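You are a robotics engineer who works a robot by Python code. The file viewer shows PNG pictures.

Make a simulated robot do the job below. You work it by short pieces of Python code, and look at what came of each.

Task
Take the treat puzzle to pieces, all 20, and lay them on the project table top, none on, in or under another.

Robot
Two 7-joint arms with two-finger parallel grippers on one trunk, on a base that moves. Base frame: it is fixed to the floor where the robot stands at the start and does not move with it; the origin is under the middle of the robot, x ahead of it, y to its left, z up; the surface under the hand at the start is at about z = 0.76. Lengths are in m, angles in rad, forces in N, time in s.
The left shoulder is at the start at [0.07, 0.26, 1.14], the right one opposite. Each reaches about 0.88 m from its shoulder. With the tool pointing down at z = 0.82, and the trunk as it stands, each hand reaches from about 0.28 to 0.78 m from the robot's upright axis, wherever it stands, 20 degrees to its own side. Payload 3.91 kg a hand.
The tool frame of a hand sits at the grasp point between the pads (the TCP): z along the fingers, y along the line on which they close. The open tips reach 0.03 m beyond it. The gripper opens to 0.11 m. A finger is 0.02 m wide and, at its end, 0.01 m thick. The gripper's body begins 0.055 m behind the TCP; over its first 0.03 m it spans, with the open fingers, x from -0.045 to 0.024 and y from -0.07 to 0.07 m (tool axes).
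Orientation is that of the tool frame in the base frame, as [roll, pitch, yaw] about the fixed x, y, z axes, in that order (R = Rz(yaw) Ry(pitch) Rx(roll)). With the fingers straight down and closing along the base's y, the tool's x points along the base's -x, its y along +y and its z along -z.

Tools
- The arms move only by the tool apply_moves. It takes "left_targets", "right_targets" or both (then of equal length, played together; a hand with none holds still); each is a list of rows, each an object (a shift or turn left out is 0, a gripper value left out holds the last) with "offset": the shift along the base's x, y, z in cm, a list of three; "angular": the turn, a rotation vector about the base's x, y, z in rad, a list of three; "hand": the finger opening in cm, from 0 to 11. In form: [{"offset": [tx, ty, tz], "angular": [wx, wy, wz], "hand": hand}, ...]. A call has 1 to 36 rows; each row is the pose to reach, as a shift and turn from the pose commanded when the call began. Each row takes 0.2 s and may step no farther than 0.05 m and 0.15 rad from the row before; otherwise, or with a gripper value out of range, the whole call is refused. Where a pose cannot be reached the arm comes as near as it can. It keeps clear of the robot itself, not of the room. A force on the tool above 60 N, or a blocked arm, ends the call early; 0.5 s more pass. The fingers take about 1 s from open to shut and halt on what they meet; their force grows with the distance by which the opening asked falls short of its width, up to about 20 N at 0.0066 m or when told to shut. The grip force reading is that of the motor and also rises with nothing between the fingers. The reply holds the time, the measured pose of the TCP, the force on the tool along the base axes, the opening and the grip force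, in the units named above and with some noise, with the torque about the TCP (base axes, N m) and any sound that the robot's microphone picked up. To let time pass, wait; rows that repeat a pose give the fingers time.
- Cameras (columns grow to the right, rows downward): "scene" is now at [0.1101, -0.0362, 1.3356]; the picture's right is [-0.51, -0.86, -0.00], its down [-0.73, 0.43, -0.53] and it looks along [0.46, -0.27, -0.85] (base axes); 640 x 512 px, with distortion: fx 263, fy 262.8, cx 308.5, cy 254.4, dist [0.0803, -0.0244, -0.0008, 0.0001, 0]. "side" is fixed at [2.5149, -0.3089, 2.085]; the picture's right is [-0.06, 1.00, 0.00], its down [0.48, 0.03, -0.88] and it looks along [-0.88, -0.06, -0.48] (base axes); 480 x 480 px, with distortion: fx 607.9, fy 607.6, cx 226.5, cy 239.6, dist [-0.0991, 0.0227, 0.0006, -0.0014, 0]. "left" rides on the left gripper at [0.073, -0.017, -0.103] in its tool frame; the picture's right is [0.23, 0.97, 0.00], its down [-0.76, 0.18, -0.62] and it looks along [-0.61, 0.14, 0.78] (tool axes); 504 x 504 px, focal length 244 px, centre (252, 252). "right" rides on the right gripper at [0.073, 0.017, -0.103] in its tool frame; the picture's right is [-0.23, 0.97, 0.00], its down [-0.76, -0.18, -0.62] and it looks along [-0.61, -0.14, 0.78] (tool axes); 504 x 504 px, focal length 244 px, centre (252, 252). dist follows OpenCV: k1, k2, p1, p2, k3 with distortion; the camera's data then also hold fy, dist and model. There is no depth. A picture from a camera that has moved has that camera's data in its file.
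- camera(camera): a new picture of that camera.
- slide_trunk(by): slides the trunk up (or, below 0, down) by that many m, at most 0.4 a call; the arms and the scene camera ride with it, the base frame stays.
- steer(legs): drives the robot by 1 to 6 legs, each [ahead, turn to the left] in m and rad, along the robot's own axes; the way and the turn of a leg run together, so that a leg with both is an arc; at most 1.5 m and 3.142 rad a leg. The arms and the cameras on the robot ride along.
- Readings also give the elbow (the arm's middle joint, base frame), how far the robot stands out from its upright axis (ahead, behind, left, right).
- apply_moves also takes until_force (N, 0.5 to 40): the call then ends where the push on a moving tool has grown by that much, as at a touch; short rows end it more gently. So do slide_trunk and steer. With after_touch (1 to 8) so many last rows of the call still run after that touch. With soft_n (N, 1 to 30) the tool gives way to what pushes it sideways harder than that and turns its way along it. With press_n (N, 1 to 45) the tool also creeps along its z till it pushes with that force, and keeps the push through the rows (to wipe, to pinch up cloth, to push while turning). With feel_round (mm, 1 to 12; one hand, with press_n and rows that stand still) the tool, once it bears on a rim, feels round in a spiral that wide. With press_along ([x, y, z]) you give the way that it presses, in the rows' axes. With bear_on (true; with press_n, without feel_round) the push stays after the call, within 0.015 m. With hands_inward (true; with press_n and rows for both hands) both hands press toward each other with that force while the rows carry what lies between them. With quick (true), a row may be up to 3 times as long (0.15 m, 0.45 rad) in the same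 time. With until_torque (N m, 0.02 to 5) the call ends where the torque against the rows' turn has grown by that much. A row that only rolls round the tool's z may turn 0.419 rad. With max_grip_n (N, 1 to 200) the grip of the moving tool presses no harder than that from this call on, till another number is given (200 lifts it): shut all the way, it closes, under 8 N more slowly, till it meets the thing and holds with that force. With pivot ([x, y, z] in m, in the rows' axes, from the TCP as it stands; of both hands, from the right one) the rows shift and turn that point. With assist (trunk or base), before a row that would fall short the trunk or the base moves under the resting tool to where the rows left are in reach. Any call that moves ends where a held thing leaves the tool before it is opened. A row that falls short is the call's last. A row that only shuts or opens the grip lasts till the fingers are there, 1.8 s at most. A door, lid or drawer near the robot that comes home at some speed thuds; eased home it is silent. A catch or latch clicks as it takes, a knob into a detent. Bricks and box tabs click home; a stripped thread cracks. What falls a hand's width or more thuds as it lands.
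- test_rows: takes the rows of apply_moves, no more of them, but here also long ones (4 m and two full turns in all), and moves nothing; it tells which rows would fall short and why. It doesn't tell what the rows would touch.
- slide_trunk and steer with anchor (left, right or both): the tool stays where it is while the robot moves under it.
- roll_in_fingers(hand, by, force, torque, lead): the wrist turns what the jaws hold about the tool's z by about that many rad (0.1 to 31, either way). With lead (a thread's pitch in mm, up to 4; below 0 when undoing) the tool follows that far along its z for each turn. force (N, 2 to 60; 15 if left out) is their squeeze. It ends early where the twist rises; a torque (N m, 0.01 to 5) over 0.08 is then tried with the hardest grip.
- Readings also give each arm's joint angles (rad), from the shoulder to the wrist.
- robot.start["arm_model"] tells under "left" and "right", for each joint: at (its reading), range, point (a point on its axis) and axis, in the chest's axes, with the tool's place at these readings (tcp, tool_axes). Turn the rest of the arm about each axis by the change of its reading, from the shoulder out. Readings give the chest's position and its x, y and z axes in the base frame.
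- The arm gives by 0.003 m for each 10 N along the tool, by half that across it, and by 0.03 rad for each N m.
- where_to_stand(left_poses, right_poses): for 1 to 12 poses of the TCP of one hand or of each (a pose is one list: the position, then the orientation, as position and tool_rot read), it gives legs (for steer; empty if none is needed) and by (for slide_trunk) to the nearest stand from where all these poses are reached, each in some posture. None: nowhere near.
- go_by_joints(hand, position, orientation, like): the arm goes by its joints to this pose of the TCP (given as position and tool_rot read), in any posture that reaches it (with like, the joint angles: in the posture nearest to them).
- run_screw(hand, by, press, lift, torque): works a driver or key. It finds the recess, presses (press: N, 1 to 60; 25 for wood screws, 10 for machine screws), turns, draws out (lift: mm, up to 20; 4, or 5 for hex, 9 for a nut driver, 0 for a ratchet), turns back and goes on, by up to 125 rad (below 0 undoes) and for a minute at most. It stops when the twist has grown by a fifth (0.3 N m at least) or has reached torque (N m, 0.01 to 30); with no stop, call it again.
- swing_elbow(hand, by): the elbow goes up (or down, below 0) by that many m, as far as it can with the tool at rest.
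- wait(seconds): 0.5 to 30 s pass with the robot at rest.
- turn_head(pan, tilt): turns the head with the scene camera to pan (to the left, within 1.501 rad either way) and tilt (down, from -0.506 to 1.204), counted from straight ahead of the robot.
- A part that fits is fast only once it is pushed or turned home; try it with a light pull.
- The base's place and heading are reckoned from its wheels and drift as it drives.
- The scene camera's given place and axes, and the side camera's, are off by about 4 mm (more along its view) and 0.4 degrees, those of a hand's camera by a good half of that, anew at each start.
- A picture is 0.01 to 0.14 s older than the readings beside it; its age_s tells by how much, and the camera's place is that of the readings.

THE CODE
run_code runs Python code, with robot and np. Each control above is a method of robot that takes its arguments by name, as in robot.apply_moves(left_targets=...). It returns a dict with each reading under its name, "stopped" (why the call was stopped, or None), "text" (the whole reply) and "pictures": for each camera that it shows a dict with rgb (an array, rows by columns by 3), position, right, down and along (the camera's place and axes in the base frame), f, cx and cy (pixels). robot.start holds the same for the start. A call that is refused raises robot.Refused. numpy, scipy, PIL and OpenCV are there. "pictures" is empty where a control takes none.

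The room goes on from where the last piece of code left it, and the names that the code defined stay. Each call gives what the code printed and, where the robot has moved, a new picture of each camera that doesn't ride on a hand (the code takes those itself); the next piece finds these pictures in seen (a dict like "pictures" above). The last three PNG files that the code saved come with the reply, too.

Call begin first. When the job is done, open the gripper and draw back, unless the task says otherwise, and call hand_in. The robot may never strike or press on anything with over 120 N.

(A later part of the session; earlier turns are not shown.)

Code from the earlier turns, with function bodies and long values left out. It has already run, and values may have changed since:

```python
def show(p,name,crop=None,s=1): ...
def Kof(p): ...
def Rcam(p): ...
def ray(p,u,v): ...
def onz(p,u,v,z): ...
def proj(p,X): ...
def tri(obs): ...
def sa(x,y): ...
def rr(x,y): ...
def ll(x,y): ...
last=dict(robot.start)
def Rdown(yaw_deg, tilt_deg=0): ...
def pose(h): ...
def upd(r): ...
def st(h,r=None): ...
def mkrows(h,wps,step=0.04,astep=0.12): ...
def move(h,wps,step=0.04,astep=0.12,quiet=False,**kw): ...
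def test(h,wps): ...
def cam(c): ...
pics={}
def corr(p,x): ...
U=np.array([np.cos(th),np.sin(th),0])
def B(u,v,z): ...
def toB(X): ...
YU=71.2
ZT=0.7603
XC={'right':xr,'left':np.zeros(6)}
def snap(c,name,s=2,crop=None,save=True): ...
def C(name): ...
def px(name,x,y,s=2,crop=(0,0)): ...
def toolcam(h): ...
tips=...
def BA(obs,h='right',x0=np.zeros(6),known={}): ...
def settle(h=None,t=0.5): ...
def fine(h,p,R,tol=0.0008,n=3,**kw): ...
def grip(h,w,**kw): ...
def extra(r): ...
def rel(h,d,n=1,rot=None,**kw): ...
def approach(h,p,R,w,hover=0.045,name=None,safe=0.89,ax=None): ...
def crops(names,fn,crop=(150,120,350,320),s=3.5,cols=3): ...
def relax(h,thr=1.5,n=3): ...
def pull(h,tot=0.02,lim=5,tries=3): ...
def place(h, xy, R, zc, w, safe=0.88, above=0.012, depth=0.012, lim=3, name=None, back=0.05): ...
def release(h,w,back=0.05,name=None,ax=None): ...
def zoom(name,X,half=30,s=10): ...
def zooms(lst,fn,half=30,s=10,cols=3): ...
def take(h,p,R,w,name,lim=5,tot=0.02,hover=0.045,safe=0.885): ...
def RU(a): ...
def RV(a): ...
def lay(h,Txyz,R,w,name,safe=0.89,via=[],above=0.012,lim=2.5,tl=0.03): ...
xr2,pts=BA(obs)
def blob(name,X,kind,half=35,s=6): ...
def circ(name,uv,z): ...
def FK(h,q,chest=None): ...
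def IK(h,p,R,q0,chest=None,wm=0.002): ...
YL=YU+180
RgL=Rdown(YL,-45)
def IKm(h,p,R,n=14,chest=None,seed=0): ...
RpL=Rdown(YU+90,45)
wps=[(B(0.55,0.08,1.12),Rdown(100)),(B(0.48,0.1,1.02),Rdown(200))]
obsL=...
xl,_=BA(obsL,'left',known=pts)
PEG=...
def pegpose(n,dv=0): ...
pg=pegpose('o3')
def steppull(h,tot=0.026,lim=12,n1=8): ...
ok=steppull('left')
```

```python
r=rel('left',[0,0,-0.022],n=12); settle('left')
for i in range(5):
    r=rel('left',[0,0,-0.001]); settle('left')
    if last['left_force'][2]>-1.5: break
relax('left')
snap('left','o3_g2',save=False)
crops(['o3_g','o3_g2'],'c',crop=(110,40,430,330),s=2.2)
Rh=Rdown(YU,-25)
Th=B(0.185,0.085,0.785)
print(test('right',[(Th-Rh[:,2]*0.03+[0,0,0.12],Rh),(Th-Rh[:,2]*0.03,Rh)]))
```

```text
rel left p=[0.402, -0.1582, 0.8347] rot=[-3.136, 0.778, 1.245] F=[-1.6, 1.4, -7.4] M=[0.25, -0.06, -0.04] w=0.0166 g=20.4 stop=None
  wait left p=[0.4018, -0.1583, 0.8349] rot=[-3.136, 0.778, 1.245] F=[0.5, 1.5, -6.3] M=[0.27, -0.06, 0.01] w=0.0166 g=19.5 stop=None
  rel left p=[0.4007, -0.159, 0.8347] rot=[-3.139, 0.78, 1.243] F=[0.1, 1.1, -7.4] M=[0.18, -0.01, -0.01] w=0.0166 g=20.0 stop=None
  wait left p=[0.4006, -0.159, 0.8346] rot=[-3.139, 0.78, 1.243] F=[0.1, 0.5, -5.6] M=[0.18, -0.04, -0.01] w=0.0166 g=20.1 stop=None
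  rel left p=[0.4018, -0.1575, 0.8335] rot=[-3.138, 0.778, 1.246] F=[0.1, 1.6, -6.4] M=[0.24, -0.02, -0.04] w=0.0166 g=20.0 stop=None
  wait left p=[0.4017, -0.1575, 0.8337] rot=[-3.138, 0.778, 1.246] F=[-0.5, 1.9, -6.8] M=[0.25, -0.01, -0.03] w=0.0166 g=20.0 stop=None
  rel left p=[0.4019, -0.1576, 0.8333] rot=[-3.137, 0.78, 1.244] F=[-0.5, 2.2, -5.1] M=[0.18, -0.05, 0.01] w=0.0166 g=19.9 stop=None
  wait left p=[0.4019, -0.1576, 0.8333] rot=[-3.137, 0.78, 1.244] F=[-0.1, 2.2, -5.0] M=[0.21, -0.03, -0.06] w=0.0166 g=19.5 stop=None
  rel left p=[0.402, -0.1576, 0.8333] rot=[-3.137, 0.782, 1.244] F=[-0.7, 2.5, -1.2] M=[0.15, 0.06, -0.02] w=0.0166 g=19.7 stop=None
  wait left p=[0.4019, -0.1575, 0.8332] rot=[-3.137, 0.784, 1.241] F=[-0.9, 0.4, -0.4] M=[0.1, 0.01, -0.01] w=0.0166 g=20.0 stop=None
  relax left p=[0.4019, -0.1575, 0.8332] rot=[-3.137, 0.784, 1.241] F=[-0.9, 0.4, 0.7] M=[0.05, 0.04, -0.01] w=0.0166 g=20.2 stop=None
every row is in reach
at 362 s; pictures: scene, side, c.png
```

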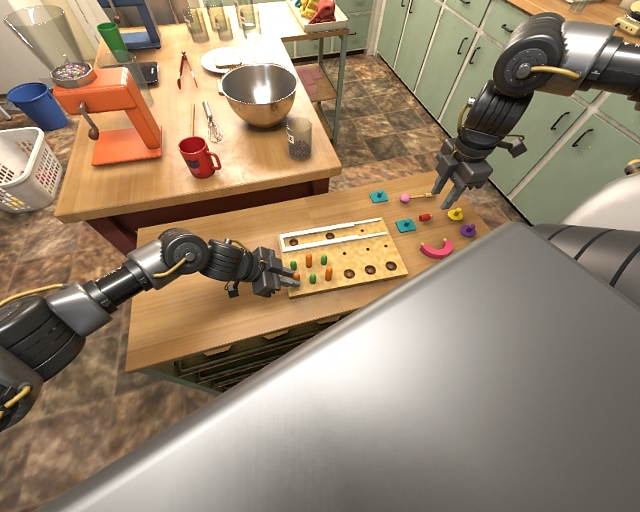

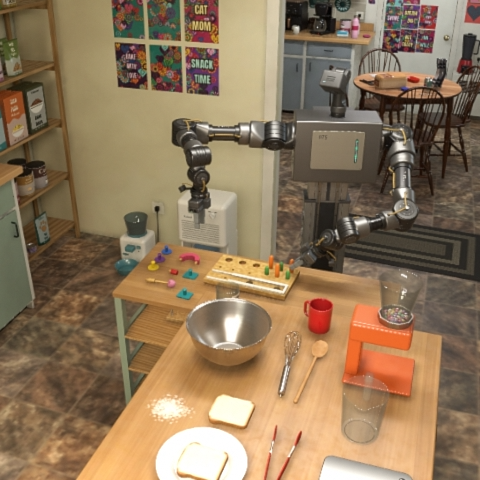

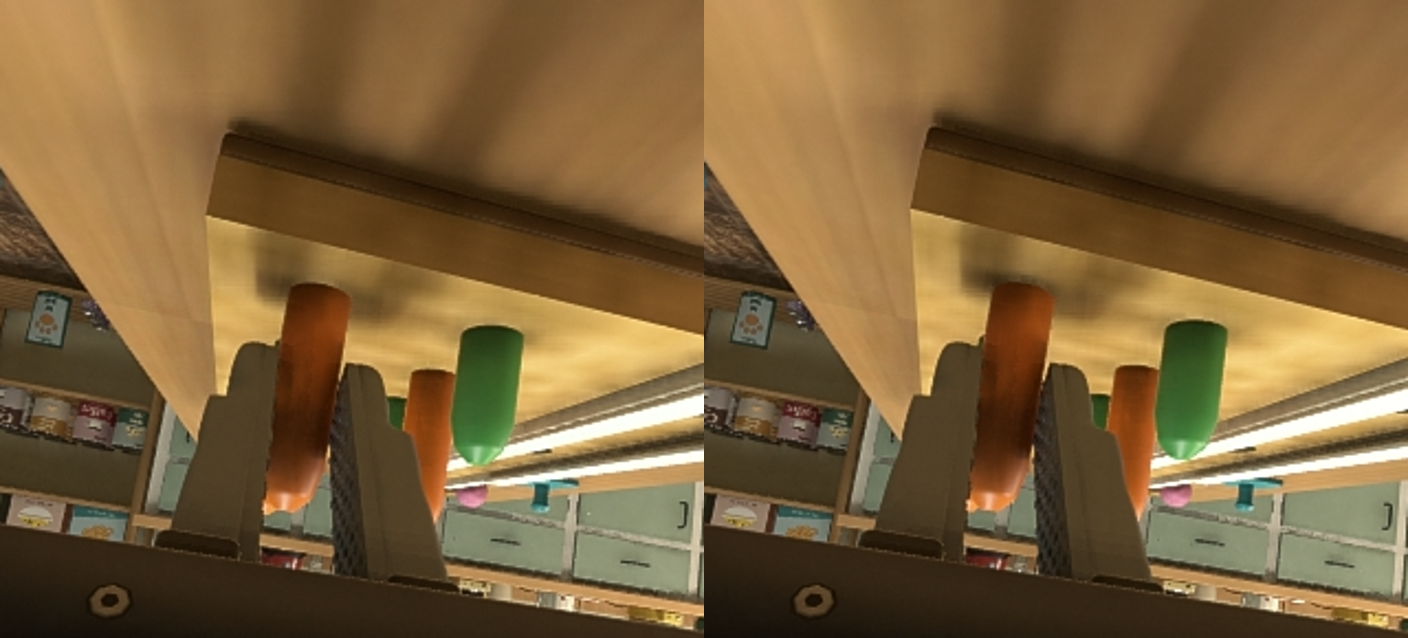

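```python
Th=B(0.185,0.072,0.785+0.0042); ph=Th-Rh[:,2]*0.03
move('right',[(ph+[0,0,0.12],Rh,0.0),(ph+[0,0,0.015],Rh)],step=0.03); settle()
r=move('right',[(ph-[0,0,0.008],Rh)],step=0.0015,until_force=3); settle('right'); print(pose('right')[0]-ph)
r=upd(robot.apply_moves(right_targets=[dict(offset=[0,0,0])]*5,press_n=15,press_along=[0,0,-1],bear_on=True)); print(st('right')); extra(r)
settle('right'); print(st('left'))
def steppull(h,tot=0.026,lim=18,n1=8):
    done=0; free=False
    for i in range(n1):
        r=upd(robot.apply_moves(**{h+'_targets':[dict(offset=[0,0,0.15])]})); extra(r); done+=0.0015
        r2=settle(t=0.5); extra(r2); F=last[h+'_force']; print('   ',round(done*1000,1),F,last[h+'_grip_width'],'hold',last['right_force'])
        if F[2]<-lim: return False
        if 'heard' in r['text'] or (i>=2 and F[2]>-2): free=True; break
    if not free: return False
    r=rel(h,[0,0,tot-done],n=8,until_force=5)
    return not r['stopped']
ok=steppull('left'); settle('left'); snap('left','o3_p',save=False); print(ok)
crops(['o3_g2','o3_p'],'c',crop=(110,40,430,330),s=2.2)
```

```text
right p=[0.3893, -0.3209, 0.8306] rot=[3.139, 0.438, -1.897] F=[0.1, -0.5, 0.3] M=[-0.01, -0.01, 0.0] w=0.0 g=16.1 stop=None
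right p=[0.3898, -0.3225, 0.8163] rot=[3.139, 0.438, -1.897] F=[-1.0, -0.5, 1.0] M=[0.04, 0.02, 0.01] w=0.0 g=16.1 stop=stopped in row 13 (right hand): the force on the tool changed by as much as was asked; the commanded pose now lies on the row's line, as far along as the tool got
  wait right p=[0.39, -0.3225, 0.8163] rot=[3.139, 0.438, -1.897] F=[0.7, -0.9, 0.9] M=[0.02, 0.0, -0.02] w=0.0 g=16.3 stop=None
[ 0.0003 -0.0004 -0.0001]
right p=[0.3899, -0.3225, 0.8163] rot=[-3.14, 0.441, -1.895] F=[-1.5, -3.1, 14.3] M=[0.0, 0.0, 0.02] w=0.0 g=15.7 stop=None
  wait right p=[0.3899, -0.3225, 0.8163] rot=[-3.14, 0.441, -1.895] F=[-1.5, -2.5, 14.6] M=[-0.05, 0.0, 0.01] w=0.0 g=15.8 stop=None
left p=[0.4016, -0.1565, 0.8331] rot=[3.142, 0.786, 1.242] F=[1.2, 0.4, -3.6] M=[0.09, -0.08, 0.04] w=0.0166 g=19.6 stop=None
    1.5 [1.0, 0.3, -8.2] 0.0166 hold [-0.2, -1.9, 14.4]
    3.0 [1.8, 0.3, -1.1] 0.0166 hold [-0.2, -3.2, 16.8]
    4.5 [1.4, -1.5, -2.2] 0.0166 hold [-0.6, -2.4, 13.2]
   NOTE: ['heard: pop']
    6.0 [1.5, -0.3, -0.5] 0.0166 hold [-0.3, -2.5, 15.8]
  rel left p=[0.3999, -0.1574, 0.8585] rot=[-3.139, 0.79, 1.242] F=[0.1, -0.1, 0.4] M=[-0.01, 0.01, 0.06] w=0.0166 g=20.1 stop=None
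  wait left p=[0.3999, -0.1575, 0.8585] rot=[-3.139, 0.79, 1.242] F=[0.1, -0.1, -0.6] M=[0.01, 0.01, -0.02] w=0.0166 g=20.0 stop=None
True
at 378 s; pictures: scene, side, c.png
```

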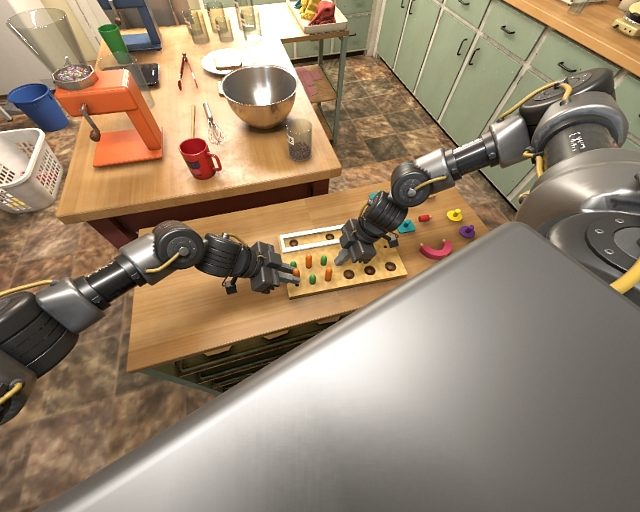

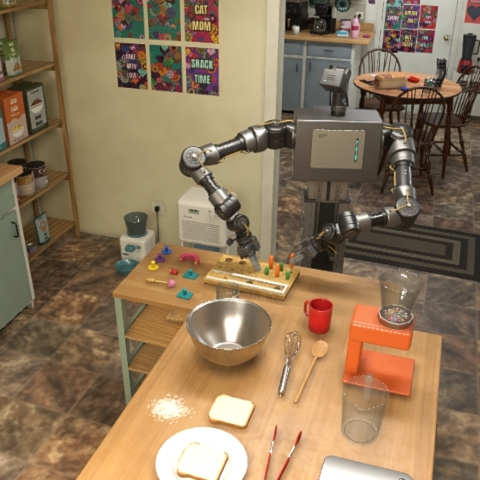

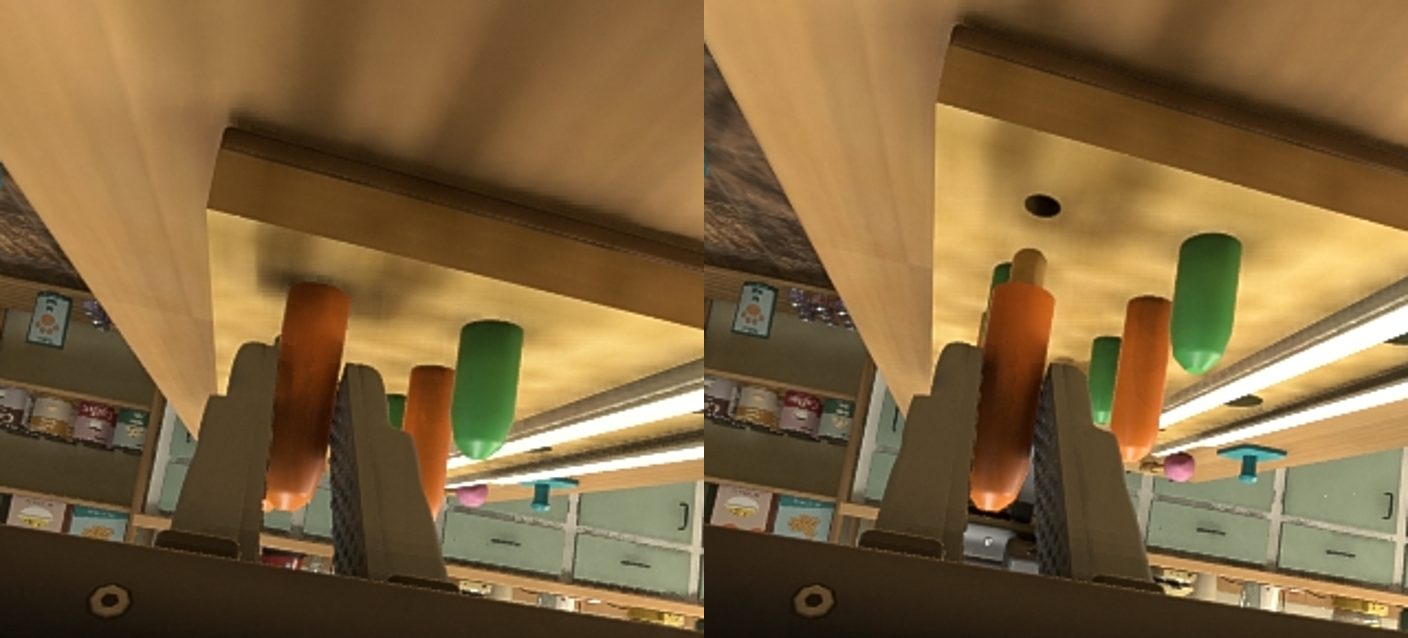

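```python
Rmid=Rdown(YL-45,0)
def laypeg(name,u,v):
    T=B(u,v,ZT+0.0085); pp=T-RpL[:,2]*0.03
    q,Rq=pose('left')
    w1=[(q+U*0.03+[0,0,0.05],Rq),(B(0.52,0.08,0.92),Rmid)]; w2=[(pp+[0,0,0.07],RpL),(pp+[0,0,0.01],RpL)]
    t=test('left',w1+w2); print(t)
    if 'every row' not in t: raise RuntimeError(t)
    move('left',w1,step=0.03,astep=0.1,quiet=True); move('left',w2,step=0.025,astep=0.1,quiet=True); settle()
    r=move('left',[(pp-[0,0,0.008],RpL)],step=0.0012,until_force=2.5,quiet=True); settle('left')
    if not r['stopped']: raise RuntimeError('no touch')
    print('  touch dz',pose('left')[0][2]-pp[2]); snap('left',name+'_d',save=False)
    release('left',0.034,0.05,name); settle(t=1.5); snap('left',name+'_e',save=False)
laypeg('o3',0.67,0.22)
crops(['o3_d','o3_r','o3_b','o3_e'],'c',s=2.5,cols=2)
```

```text
every row is in reach
left p=[0.6709, 0.1064, 0.7899] rot=[-3.141, -0.785, -0.33] F=[0.8, -0.5, 0.7] M=[-0.01, -0.07, -0.03] w=0.0166 g=20.6 stop=stopped in row 12 (left hand): the force on the tool changed by as much as was asked; the commanded pose now lies on the row's line, as far along as the tool got
  wait left p=[0.6707, 0.1065, 0.7898] rot=[-3.141, -0.787, -0.329] F=[-0.1, -0.1, 0.8] M=[-0.02, -0.09, 0.0] w=0.0166 g=19.9 stop=None
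  touch dz -0.00021320343559638744
  grip left p=[0.6697, 0.1084, 0.788] rot=[-3.141, -0.787, -0.329] F=[0.1, -1.0, -0.2] M=[-0.03, 0.03, -0.02] w=0.0234 g=0.1 stop=None
  grip left p=[0.6715, 0.1085, 0.7894] rot=[-3.141, -0.789, -0.331] F=[-1.1, -0.4, 0.1] M=[-0.02, 0.02, 0.04] w=0.0335 g=0.2 stop=None
  rel left p=[0.6698, 0.108, 0.8396] rot=[-3.141, -0.789, -0.331] F=[0.5, 0.1, -0.2] M=[0.05, 0.01, -0.02] w=0.0335 g=0.1 stop=None
at 395 s; pictures: scene, side, c.png
```

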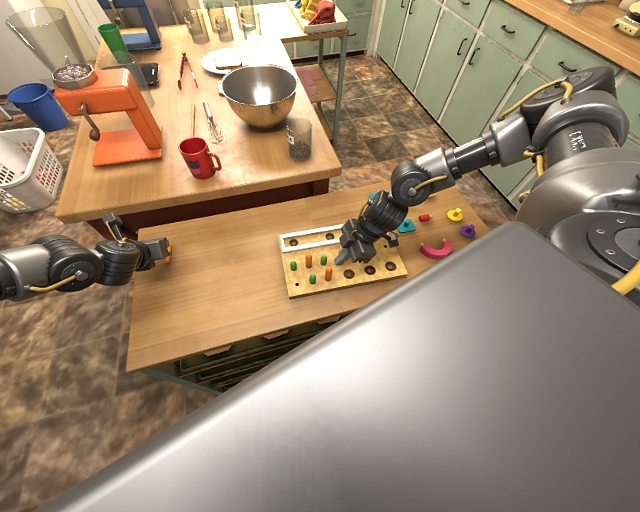

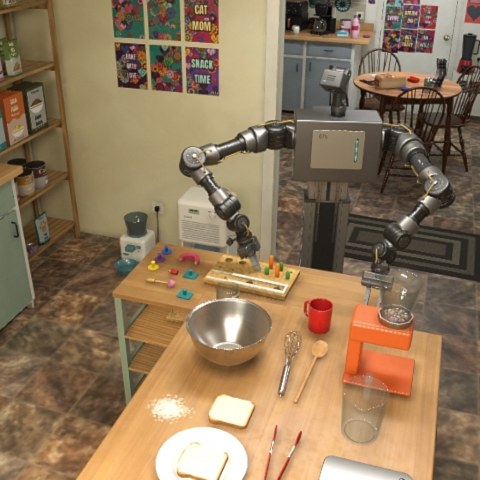

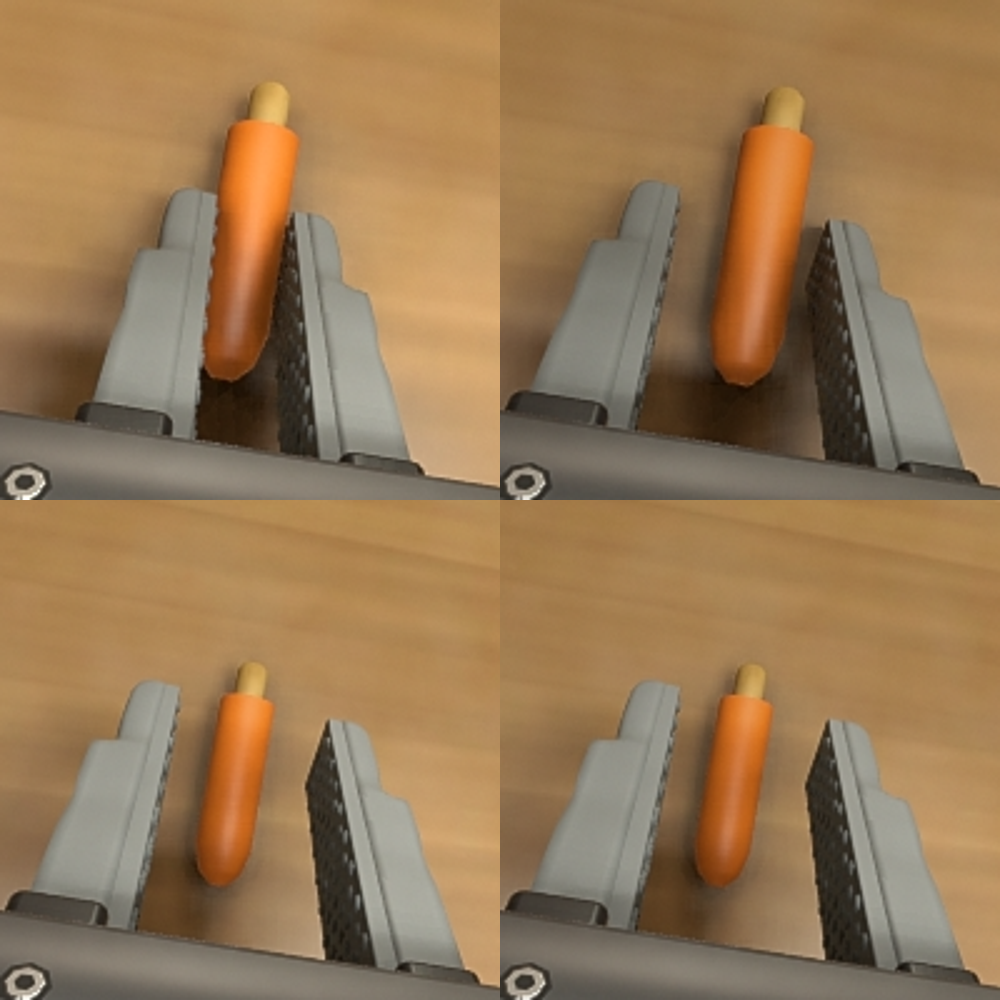

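```python
def takepeg(n):
    pg=pegpose(n); q,Rq=pose('left')
    w1=[(q+[0,0,0.04],Rq),(B(0.52,0.08,0.92),Rmid,0.034)]; w2=[(pg+U*0.04+[0,0,0.06],RgL),(pg+U*0.025+[0,0,0.025],RgL)]
    t=test('left',w1+w2+[(pg,RgL),(pg+[0,0,0.03],RgL)]); print(t)
    if 'every row' not in t: raise RuntimeError(t)
    move('left',w1,step=0.03,astep=0.11,quiet=True); move('left',w2,step=0.025,astep=0.11,quiet=True); settle()
    r=move('left',[(pg,RgL)],step=0.004,until_force=3,quiet=True); settle('left'); snap('left',n+'_o',save=False)
    if r['stopped']: raise RuntimeError('touch')
    grip('left',0.0); relax('left'); snap('left',n+'_g',save=False)
    ok=steppull('left'); settle(); snap('left',n+'_p',save=False)
    return ok and last['left_grip_width']>0.012
ok=takepeg('g3'); print(ok)
if ok:
    laypeg('g3',0.615,0.225); crops(['g3_o','g3_g','g3_p','g3_d','g3_r','g3_e'],'c',s=2.2)
else: crops(['g3_o','g3_g','g3_p'],'c',s=2.5)
```

```text
every row is in reach
  wait left p=[0.451, -0.1728, 0.8217] rot=[-3.135, 0.783, 1.25] F=[-1.0, -0.2, 1.1] M=[0.0, 0.0, 0.0] w=0.0335 g=0.1 stop=None
  grip left p=[0.4509, -0.1729, 0.8213] rot=[-3.136, 0.783, 1.249] F=[0.3, -0.3, 0.0] M=[-0.01, -0.02, 0.03] w=0.0166 g=19.7 stop=None
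  relax left p=[0.4508, -0.1728, 0.8212] rot=[-3.14, 0.785, 1.245] F=[2.5, -0.8, 1.9] M=[-0.05, -0.06, 0.02] w=0.0166 g=19.9 stop=None
    1.5 [0.4, 1.1, -4.6] 0.0166 hold [-1.5, -0.7, 14.6]
    3.0 [2.2, -0.5, -7.0] 0.0166 hold [-3.0, -1.2, 16.3]
    4.5 [-0.1, 1.0, -6.7] 0.0166 hold [-2.3, -1.2, 15.9]
    6.0 [1.7, -0.3, -6.2] 0.0166 hold [-2.8, -1.0, 16.0]
    7.5 [2.3, 0.2, -1.1] 0.0166 hold [-2.6, -2.4, 15.7]
  rel left p=[0.4521, -0.1715, 0.8475] rot=[-3.136, 0.783, 1.247] F=[0.9, 0.7, -0.2] M=[0.01, 0.04, 0.0] w=0.0166 g=20.0 stop=None
   NOTE: ['heard: pop']
True
every row is in reach
left p=[0.6579, 0.0529, 0.7912] rot=[-3.137, -0.781, -0.329] F=[0.0, -0.2, 1.2] M=[0.03, -0.04, 0.02] w=0.0164 g=19.6 stop=stopped in row 10 (left hand): the force on the tool changed by as much as was asked; the commanded pose now lies on the row's line, as far along as the tool got
  wait left p=[0.6579, 0.0529, 0.7912] rot=[-3.137, -0.781, -0.329] F=[0.0, -1.6, 0.9] M=[-0.03, 0.01, 0.03] w=0.0164 g=19.9 stop=None
  touch dz 0.0011867965644036804
  grip left p=[0.658, 0.0528, 0.7908] rot=[-3.139, -0.785, -0.331] F=[-0.5, -1.0, 0.1] M=[-0.01, 0.01, -0.01] w=0.0235 g=0.0 stop=None
  grip left p=[0.6576, 0.053, 0.7913] rot=[-3.139, -0.785, -0.331] F=[0.2, -0.3, 0.8] M=[0.02, -0.01, 0.0] w=0.0336 g=0.0 stop=None
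  rel left p=[0.6576, 0.054, 0.8408] rot=[-3.139, -0.784, -0.331] F=[0.3, 0.2, -0.7] M=[-0.01, -0.02, -0.04] w=0.0336 g=0.1 stop=None
at 431 s; pictures: scene, side, c.png
```

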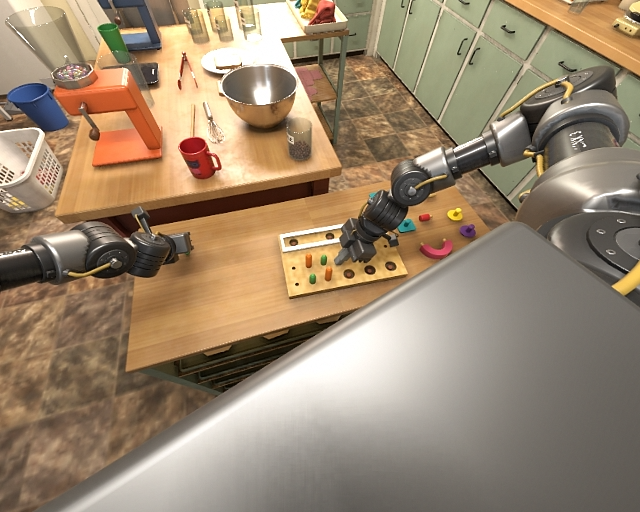

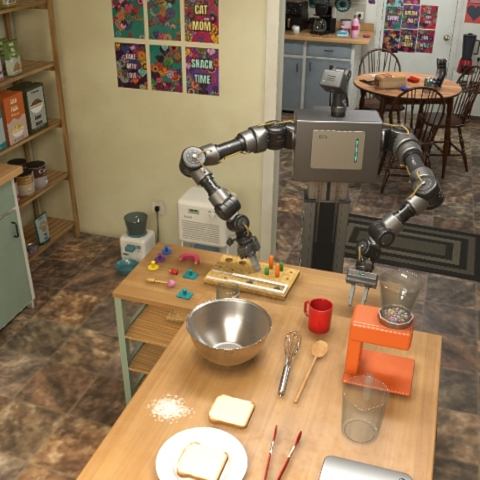

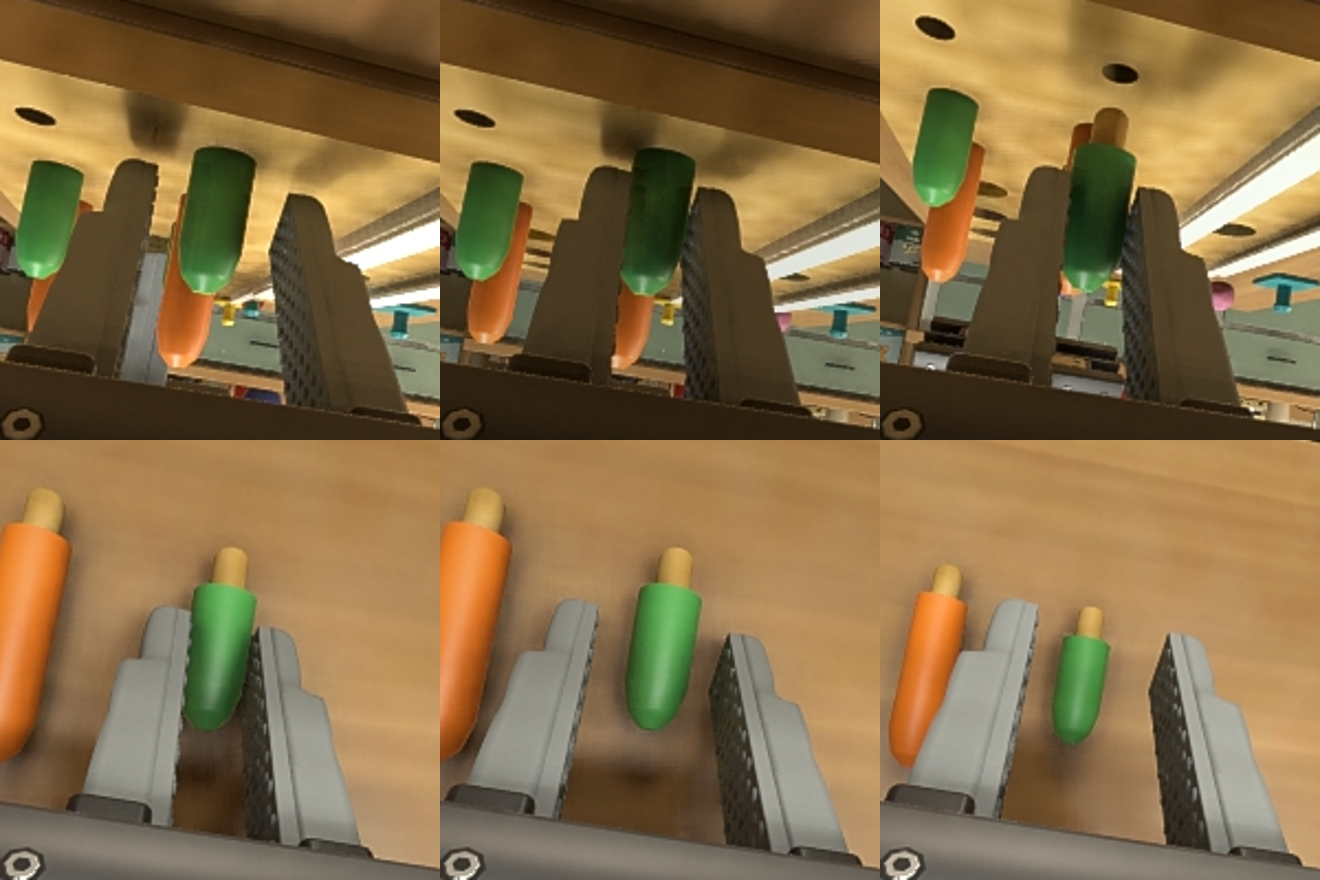

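```python
ok=takepeg('o2'); print(ok)
if ok:
    laypeg('o2',0.555,0.22); crops(['o2_o','o2_g','o2_p','o2_d','o2_r','o2_e'],'c',s=1.8)
    ok=takepeg('g2'); print(ok)
    if ok:
        laypeg('g2',0.665,0.09); crops(['g2_o','g2_g','g2_p','g2_d','g2_r','g2_e'],'c2',s=1.8); show(pics['g2_e'],'c3',s=1.5)
    else: crops(['g2_o','g2_g','g2_p'],'c2',s=2.5)
else: crops(['o2_o','o2_g','o2_p'],'c',s=2.5)
```

```text
every row is in reach
  wait left p=[0.4387, -0.2154, 0.831] rot=[-3.137, 0.791, 1.242] F=[-0.2, 0.0, -0.1] M=[0.02, 0.01, -0.02] w=0.0336 g=0.0 stop=None
  grip left p=[0.438, -0.2152, 0.8317] rot=[-3.137, 0.793, 1.243] F=[-2.2, -1.5, 1.9] M=[-0.02, 0.12, -0.04] w=0.0165 g=19.6 stop=None
  relax left p=[0.4376, -0.2151, 0.8317] rot=[-3.14, 0.794, 1.239] F=[0.8, -0.8, 1.7] M=[-0.07, -0.01, 0.0] w=0.0165 g=19.9 stop=None
    1.5 [-0.3, 0.8, -0.8] 0.0165 hold [1.3, -1.9, 13.9]
    3.0 [-0.6, -0.1, -7.0] 0.0164 hold [0.0, -1.1, 15.0]
    4.5 [-1.2, 1.9, -7.4] 0.0164 hold [0.0, -0.9, 16.0]
    6.0 [1.1, -0.1, -6.8] 0.0164 hold [-0.4, -0.7, 15.0]
    7.5 [1.7, 0.5, -1.3] 0.0164 hold [-0.3, -0.2, 15.4]
  rel left p=[0.437, -0.2161, 0.858] rot=[-3.138, 0.791, 1.243] F=[0.2, 0.0, -1.0] M=[0.02, -0.02, 0.03] w=0.0164 g=19.9 stop=None
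   NOTE: ['heard: pop']
True
every row is in reach
left p=[0.6334, -0.0005, 0.7891] rot=[3.134, -0.79, -0.325] F=[-1.0, -0.2, 2.2] M=[0.01, 0.0, -0.03] w=0.0164 g=19.8 stop=stopped in row 12 (left hand): the force on the tool changed by as much as was asked; the commanded pose now lies on the row's line, as far along as the tool got
  wait left p=[0.6326, 0.0009, 0.7906] rot=[3.134, -0.79, -0.325] F=[1.5, -0.3, 2.4] M=[-0.01, -0.02, 0.02] w=0.0164 g=20.0 stop=None
  touch dz 0.0005867965644036355
  grip left p=[0.6328, 0.0008, 0.7901] rot=[3.136, -0.791, -0.33] F=[0.2, -0.8, 0.4] M=[-0.01, -0.03, 0.0] w=0.0239 g=0.1 stop=None
  grip left p=[0.633, 0.0007, 0.7908] rot=[3.136, -0.793, -0.33] F=[0.4, -0.5, 0.4] M=[0.02, 0.02, 0.02] w=0.0334 g=0.0 stop=None
  rel left p=[0.6317, 0.0002, 0.8385] rot=[3.138, -0.791, -0.33] F=[0.7, 0.2, 0.4] M=[0.0, -0.02, 0.02] w=0.0334 g=0.1 stop=None
every row is in reach
  wait left p=[0.3883, -0.2003, 0.8209] rot=[3.141, 0.791, 1.245] F=[-0.1, -0.5, 0.1] M=[0.02, -0.02, -0.02] w=0.0334 g=0.0 stop=None
  grip left p=[0.3876, -0.2004, 0.8207] rot=[-3.14, 0.789, 1.243] F=[-2.6, 1.5, 0.3] M=[0.08, 0.05, -0.07] w=0.0166 g=20.1 stop=None
  relax left p=[0.3876, -0.2003, 0.8208] rot=[-3.137, 0.788, 1.244] F=[-0.9, 0.1, 0.4] M=[0.1, 0.04, -0.04] w=0.0166 g=20.1 stop=None
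    1.5 [-1.3, 1.0, -2.5] 0.0166 hold [-1.9, 0.3, 15.2]
    3.0 [-1.6, 1.9, -6.8] 0.016 hold [-1.2, 0.0, 15.0]
    4.5 [-0.6, 2.9, -3.1] 0.016 hold [-1.0, -0.2, 15.4]
    6.0 [-0.6, 3.2, -2.1] 0.016 hold [-1.3, -0.6, 14.5]
   NOTE: ['heard: pop']
    7.5 [0.0, 2.0, 1.0] 0.016 hold [-1.5, -0.9, 15.2]
  rel left p=[0.3898, -0.1988, 0.8464] rot=[-3.14, 0.79, 1.243] F=[-0.7, -1.0, 0.5] M=[0.0, -0.01, 0.04] w=0.016 g=19.9 stop=None
True
every row is in reach
left p=[0.5474, 0.1449, 0.7897] rot=[-3.141, -0.786, -0.331] F=[0.8, 0.0, -0.4] M=[0.03, -0.02, 0.02] w=0.016 g=20.1 stop=stopped in row 12 (left hand): the force on the tool changed by as much as was asked; the commanded pose now lies on the row's line, as far along as the tool got
  wait left p=[0.5476, 0.145, 0.7899] rot=[-3.141, -0.786, -0.331] F=[0.3, 0.1, -0.6] M=[0.0, 0.01, 0.0] w=0.016 g=20.0 stop=None
  touch dz -0.00011320343559628743
  grip left p=[0.5469, 0.1454, 0.7893] rot=[-3.142, -0.785, -0.329] F=[-0.5, 0.6, -0.3] M=[0.0, -0.01, -0.01] w=0.0223 g=0.0 stop=None
  grip left p=[0.5452, 0.1451, 0.7898] rot=[-3.142, -0.785, -0.328] F=[0.6, -0.5, -0.4] M=[-0.02, 0.01, -0.05] w=0.0336 g=0.1 stop=None
  rel left p=[0.546, 0.1463, 0.8389] rot=[-3.14, -0.789, -0.33] F=[-0.1, 0.3, -0.3] M=[-0.03, 0.01, -0.01] w=0.0336 g=0.1 stop=None
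at 505 s; pictures: scene, side, c.png, c2.png, c3.png
```

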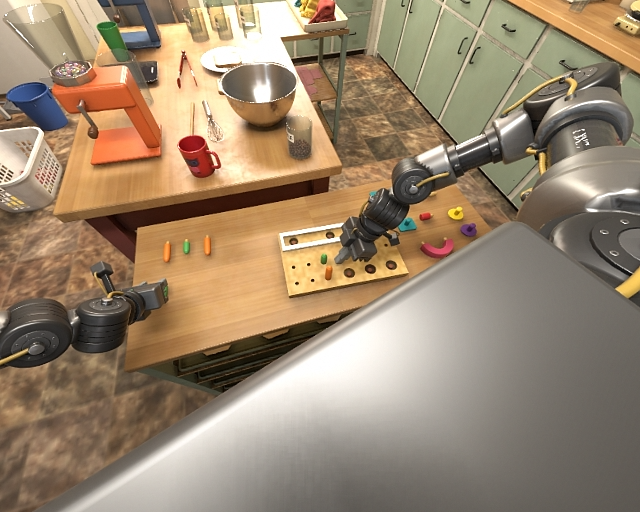

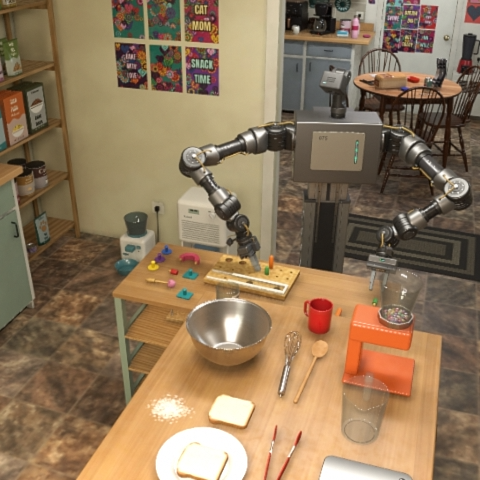

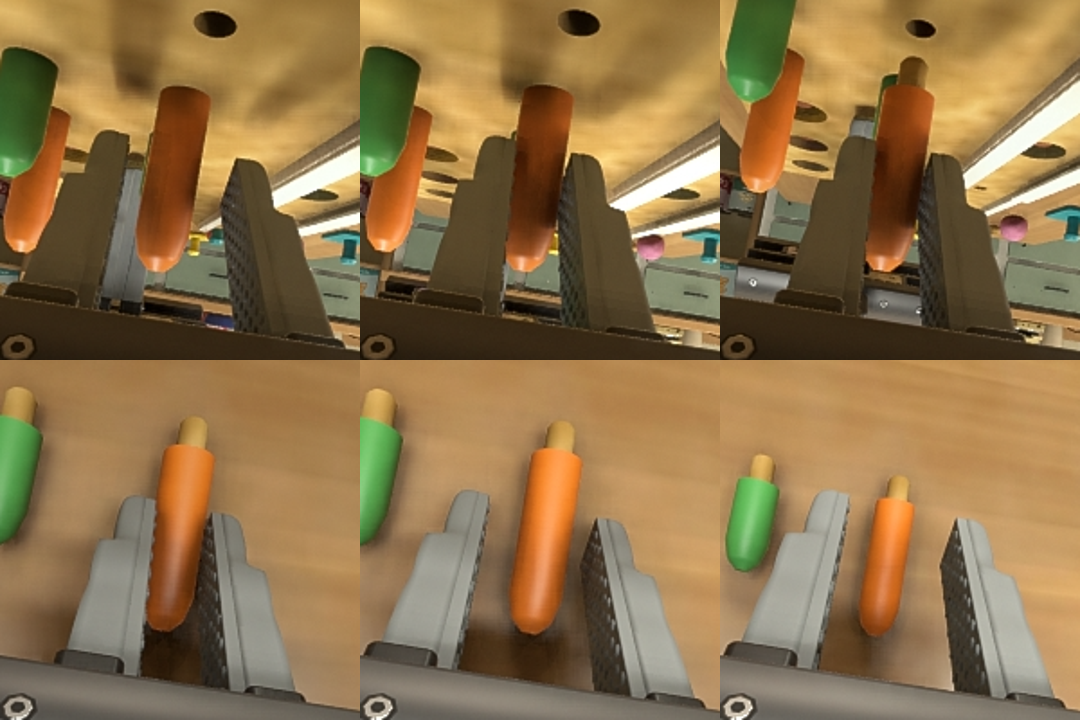

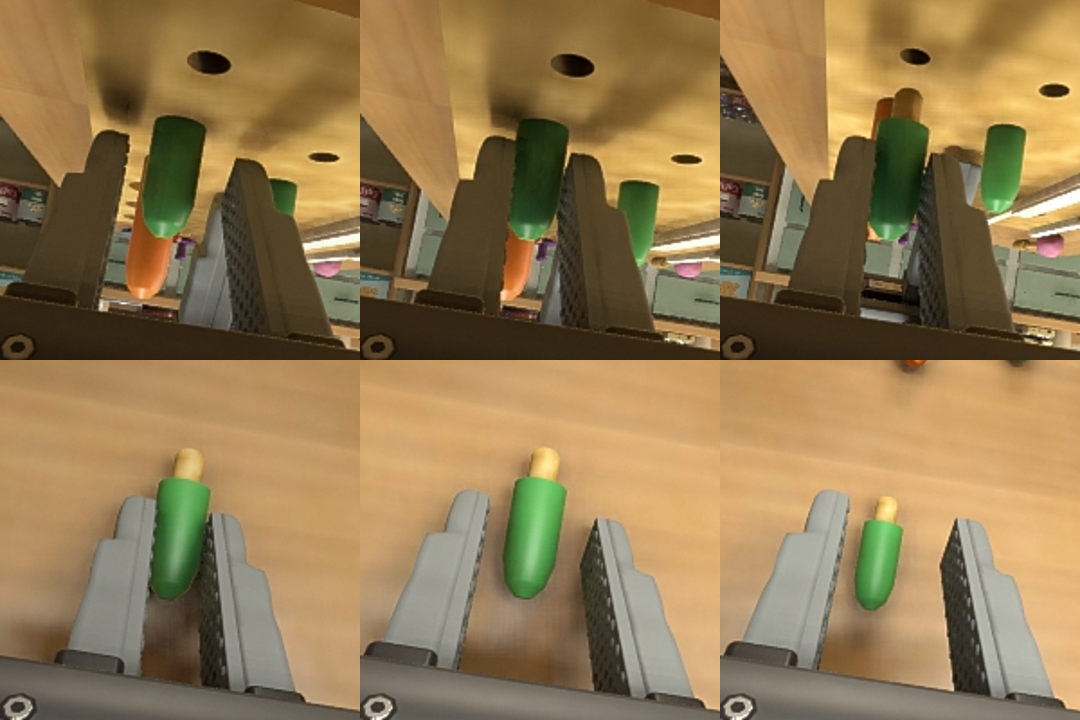

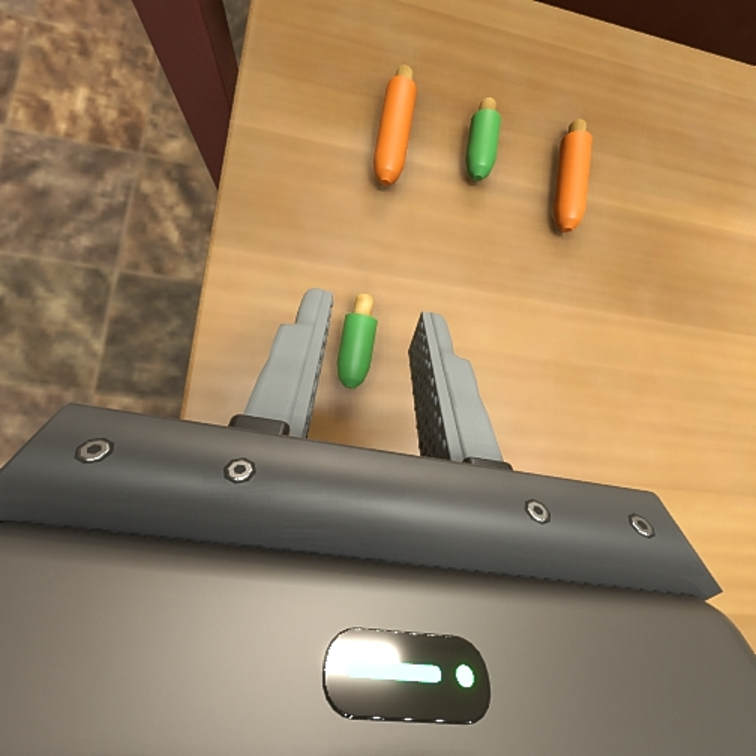

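```python
rel('right',[0,0,0.02],n=3)
Th=B(0.163,0.072,0.785+0.0042); ph=Th-Rh[:,2]*0.03
move('right',[(ph+[0,0,0.01],Rh)],step=0.02); settle()
r=move('right',[(ph-[0,0,0.008],Rh)],step=0.0015,until_force=3)
r=upd(robot.apply_moves(right_targets=[dict(offset=[0,0,0])]*5,press_n=15,press_along=[0,0,-1],bear_on=True)); print(st('right')); extra(r)
ok=takepeg('o1'); print(ok)
if ok:
    laypeg('o1',0.605,0.09); crops(['o1_o','o1_g','o1_p','o1_d','o1_r','o1_e'],'c',s=1.8)
else: crops(['o1_o','o1_g','o1_p'],'c',s=2.5)
```

```text
rel right p=[0.3915, -0.3231, 0.8315] rot=[-3.141, 0.438, -1.897] F=[-0.3, 0.7, -0.7] M=[0.01, 0.0, -0.02] w=0.0 g=15.7 stop=None
right p=[0.3814, -0.3424, 0.8259] rot=[-3.141, 0.438, -1.897] F=[-0.1, 1.2, 0.1] M=[0.03, 0.01, 0.0] w=0.0 g=16.2 stop=None
right p=[0.382, -0.3417, 0.8163] rot=[-3.141, 0.438, -1.897] F=[0.3, -0.3, 0.7] M=[0.04, 0.01, 0.01] w=0.0 g=15.7 stop=stopped in row 8 (right hand): the force on the tool changed by as much as was asked; the commanded pose now lies on the row's line, as far along as the tool got
right p=[0.3817, -0.3415, 0.8162] rot=[-3.137, 0.44, -1.896] F=[-1.2, -4.0, 16.4] M=[-0.04, -0.04, 0.01] w=0.0 g=15.8 stop=None
every row is in reach
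  wait left p=[0.3758, -0.2403, 0.8331] rot=[3.139, 0.787, 1.24] F=[-0.3, 0.6, 0.4] M=[0.01, -0.01, 0.01] w=0.0336 g=0.0 stop=None
  grip left p=[0.3743, -0.2415, 0.832] rot=[-3.14, 0.783, 1.249] F=[-2.9, 0.6, -0.4] M=[0.05, 0.12, -0.08] w=0.0166 g=20.2 stop=None
  relax left p=[0.3738, -0.2413, 0.8321] rot=[3.139, 0.783, 1.244] F=[0.5, 0.6, 0.1] M=[-0.02, -0.02, 0.04] w=0.0166 g=19.9 stop=None
    1.5 [0.3, 0.8, -3.6] 0.0165 hold [-2.9, -0.2, 15.8]
    3.0 [-0.5, 1.4, -5.6] 0.0165 hold [-3.4, -1.6, 15.1]
    4.5 [-0.6, 1.0, -7.9] 0.0165 hold [-2.4, -1.4, 15.9]
    6.0 [-0.7, 0.5, -0.6] 0.0165 hold [-1.2, -1.4, 15.8]
  rel left p=[0.3732, -0.2415, 0.8583] rot=[3.139, 0.778, 1.245] F=[-0.1, 0.0, -0.4] M=[0.0, 0.02, -0.02] w=0.0165 g=20.0 stop=None
   NOTE: ['heard: pop']
True
every row is in reach
left p=[0.5265, 0.0877, 0.7901] rot=[3.136, -0.781, -0.32] F=[0.0, 0.0, -0.1] M=[0.03, 0.01, -0.02] w=0.0165 g=20.6 stop=stopped in row 12 (left hand): the force on the tool changed by as much as was asked; the commanded pose now lies on the row's line, as far along as the tool got
  wait left p=[0.5266, 0.0877, 0.7903] rot=[3.136, -0.781, -0.32] F=[-0.3, 0.0, 0.0] M=[0.02, 0.0, -0.01] w=0.0165 g=20.0 stop=None
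  touch dz 0.0002867965644036685
  grip left p=[0.5262, 0.0882, 0.7899] rot=[3.136, -0.783, -0.33] F=[-0.4, 0.0, -0.3] M=[-0.05, 0.01, 0.03] w=0.0234 g=0.1 stop=None
  grip left p=[0.5262, 0.0881, 0.79] rot=[3.136, -0.783, -0.33] F=[0.2, 0.5, -0.1] M=[0.01, 0.01, 0.0] w=0.0332 g=0.1 stop=None
  rel left p=[0.5259, 0.0885, 0.8399] rot=[3.136, -0.783, -0.332] F=[-0.5, -0.4, 0.2] M=[0.03, 0.01, -0.01] w=0.0332 g=0.1 stop=None
at 546 s; pictures: scene, side, c.png
```

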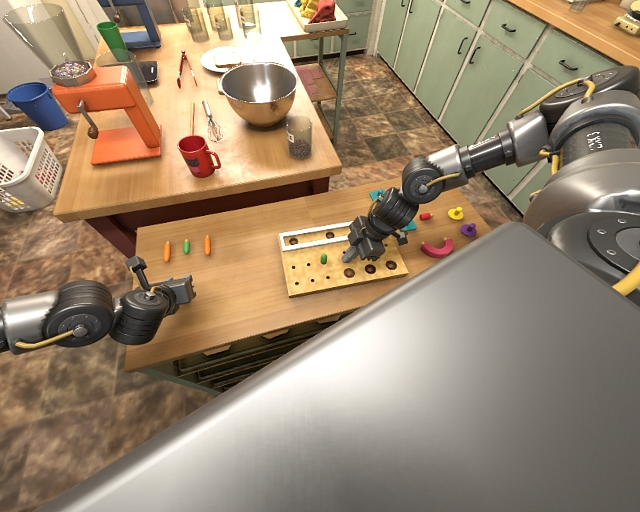

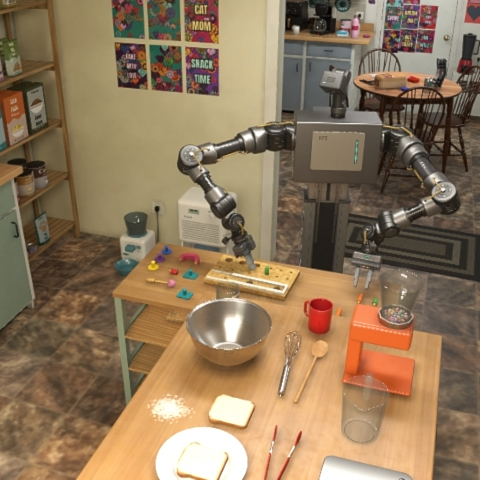

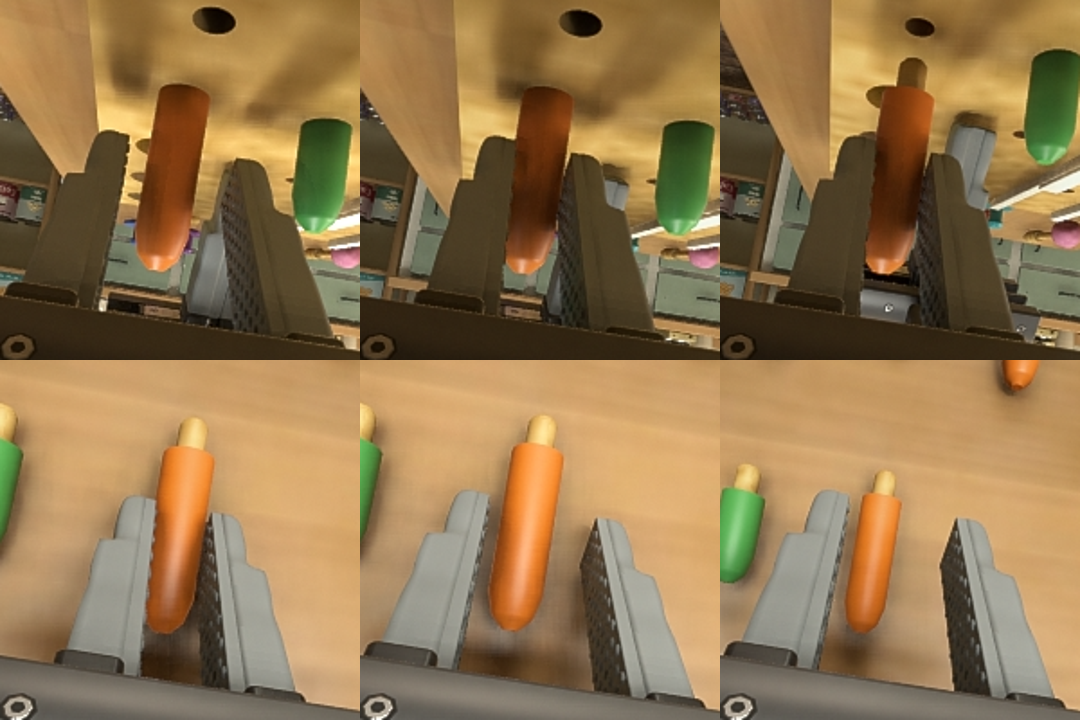

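```python
ok=takepeg('g1'); print(ok)
if ok:
    laypeg('g1',0.545,0.09); crops(['g1_o','g1_g','g1_p','g1_d','g1_r','g1_e'],'c',s=1.8)
    rel('left',[0,0,0.08],n=3); settle(); snap('left','pegs1',s=1.5)
    rel('right',[0,0,0.08],n=4)
else: crops(['g1_o','g1_g','g1_p'],'c',s=2.5)
```

```text
every row is in reach
  wait left p=[0.4228, -0.2569, 0.8211] rot=[3.137, 0.78, 1.244] F=[0.6, 0.3, 0.2] M=[0.01, -0.03, 0.01] w=0.0332 g=0.1 stop=None
  grip left p=[0.424, -0.2568, 0.8216] rot=[3.137, 0.781, 1.243] F=[-1.4, -0.5, 0.1] M=[0.03, 0.03, -0.09] w=0.0169 g=19.8 stop=None
  relax left p=[0.4237, -0.2567, 0.8217] rot=[3.133, 0.779, 1.244] F=[0.6, -0.7, -1.0] M=[-0.01, -0.05, 0.03] w=0.0166 g=19.8 stop=None
    1.5 [-0.4, 0.8, -3.2] 0.0166 hold [-1.0, -0.3, 14.9]
    3.0 [0.0, 2.5, -6.1] 0.0166 hold [-2.1, -0.1, 15.4]
    4.5 [-1.1, 1.3, -6.6] 0.0166 hold [-1.7, 0.5, 16.0]
    6.0 [0.4, 0.9, -2.7] 0.0166 hold [-0.8, -0.1, 14.9]
    7.5 [0.4, 0.1, -2.2] 0.0166 hold [-0.7, 0.3, 14.9]
    9.0 [0.6, 1.8, -2.8] 0.0166 hold [-1.1, -1.0, 15.5]
   NOTE: ['heard: pop']
    10.5 [0.1, 1.5, 0.7] 0.0166 hold [-1.4, 0.1, 13.7]
  rel left p=[0.4231, -0.2573, 0.8473] rot=[3.137, 0.781, 1.243] F=[-0.2, -0.6, 0.7] M=[0.02, -0.01, 0.02] w=0.0166 g=19.8 stop=None
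True
every row is in reach
left p=[0.5075, 0.0298, 0.7899] rot=[-3.14, -0.784, -0.327] F=[0.1, 0.7, 0.3] M=[0.0, 0.04, -0.04] w=0.0166 g=19.5 stop=stopped in row 9 (left hand): the force on the tool changed by as much as was asked; the commanded pose now lies on the row's line, as far along as the tool got
  wait left p=[0.5073, 0.0314, 0.7904] rot=[-3.139, -0.784, -0.327] F=[0.5, 0.0, 1.5] M=[-0.04, -0.02, -0.03] w=0.0168 g=20.1 stop=None
  touch dz 0.0003867965644036575
  grip left p=[0.5074, 0.0314, 0.7907] rot=[-3.141, -0.785, -0.328] F=[-1.2, -0.7, 0.8] M=[0.02, 0.02, 0.01] w=0.0237 g=0.2 stop=None
  grip left p=[0.5077, 0.0313, 0.7902] rot=[-3.139, -0.787, -0.328] F=[-0.4, -0.1, 0.1] M=[-0.03, -0.01, 0.0] w=0.0338 g=0.1 stop=None
  rel left p=[0.5063, 0.0314, 0.8416] rot=[-3.141, -0.785, -0.328] F=[0.2, 0.4, -0.2] M=[-0.05, 0.0, 0.01] w=0.0338 g=0.2 stop=None
  rel left p=[0.5068, 0.0309, 0.9213] rot=[-3.141, -0.787, -0.327] F=[0.4, -0.5, 0.1] M=[0.0, -0.01, -0.02] w=0.0338 g=0.1 stop=None
  rel right p=[0.3821, -0.3419, 0.8892] rot=[3.141, 0.434, -1.906] F=[-0.1, 0.3, -0.4] M=[0.01, -0.07, -0.05] w=0.0 g=16.1 stop=None
at 587 s; pictures: scene, side, c.png, pegs1.png
```

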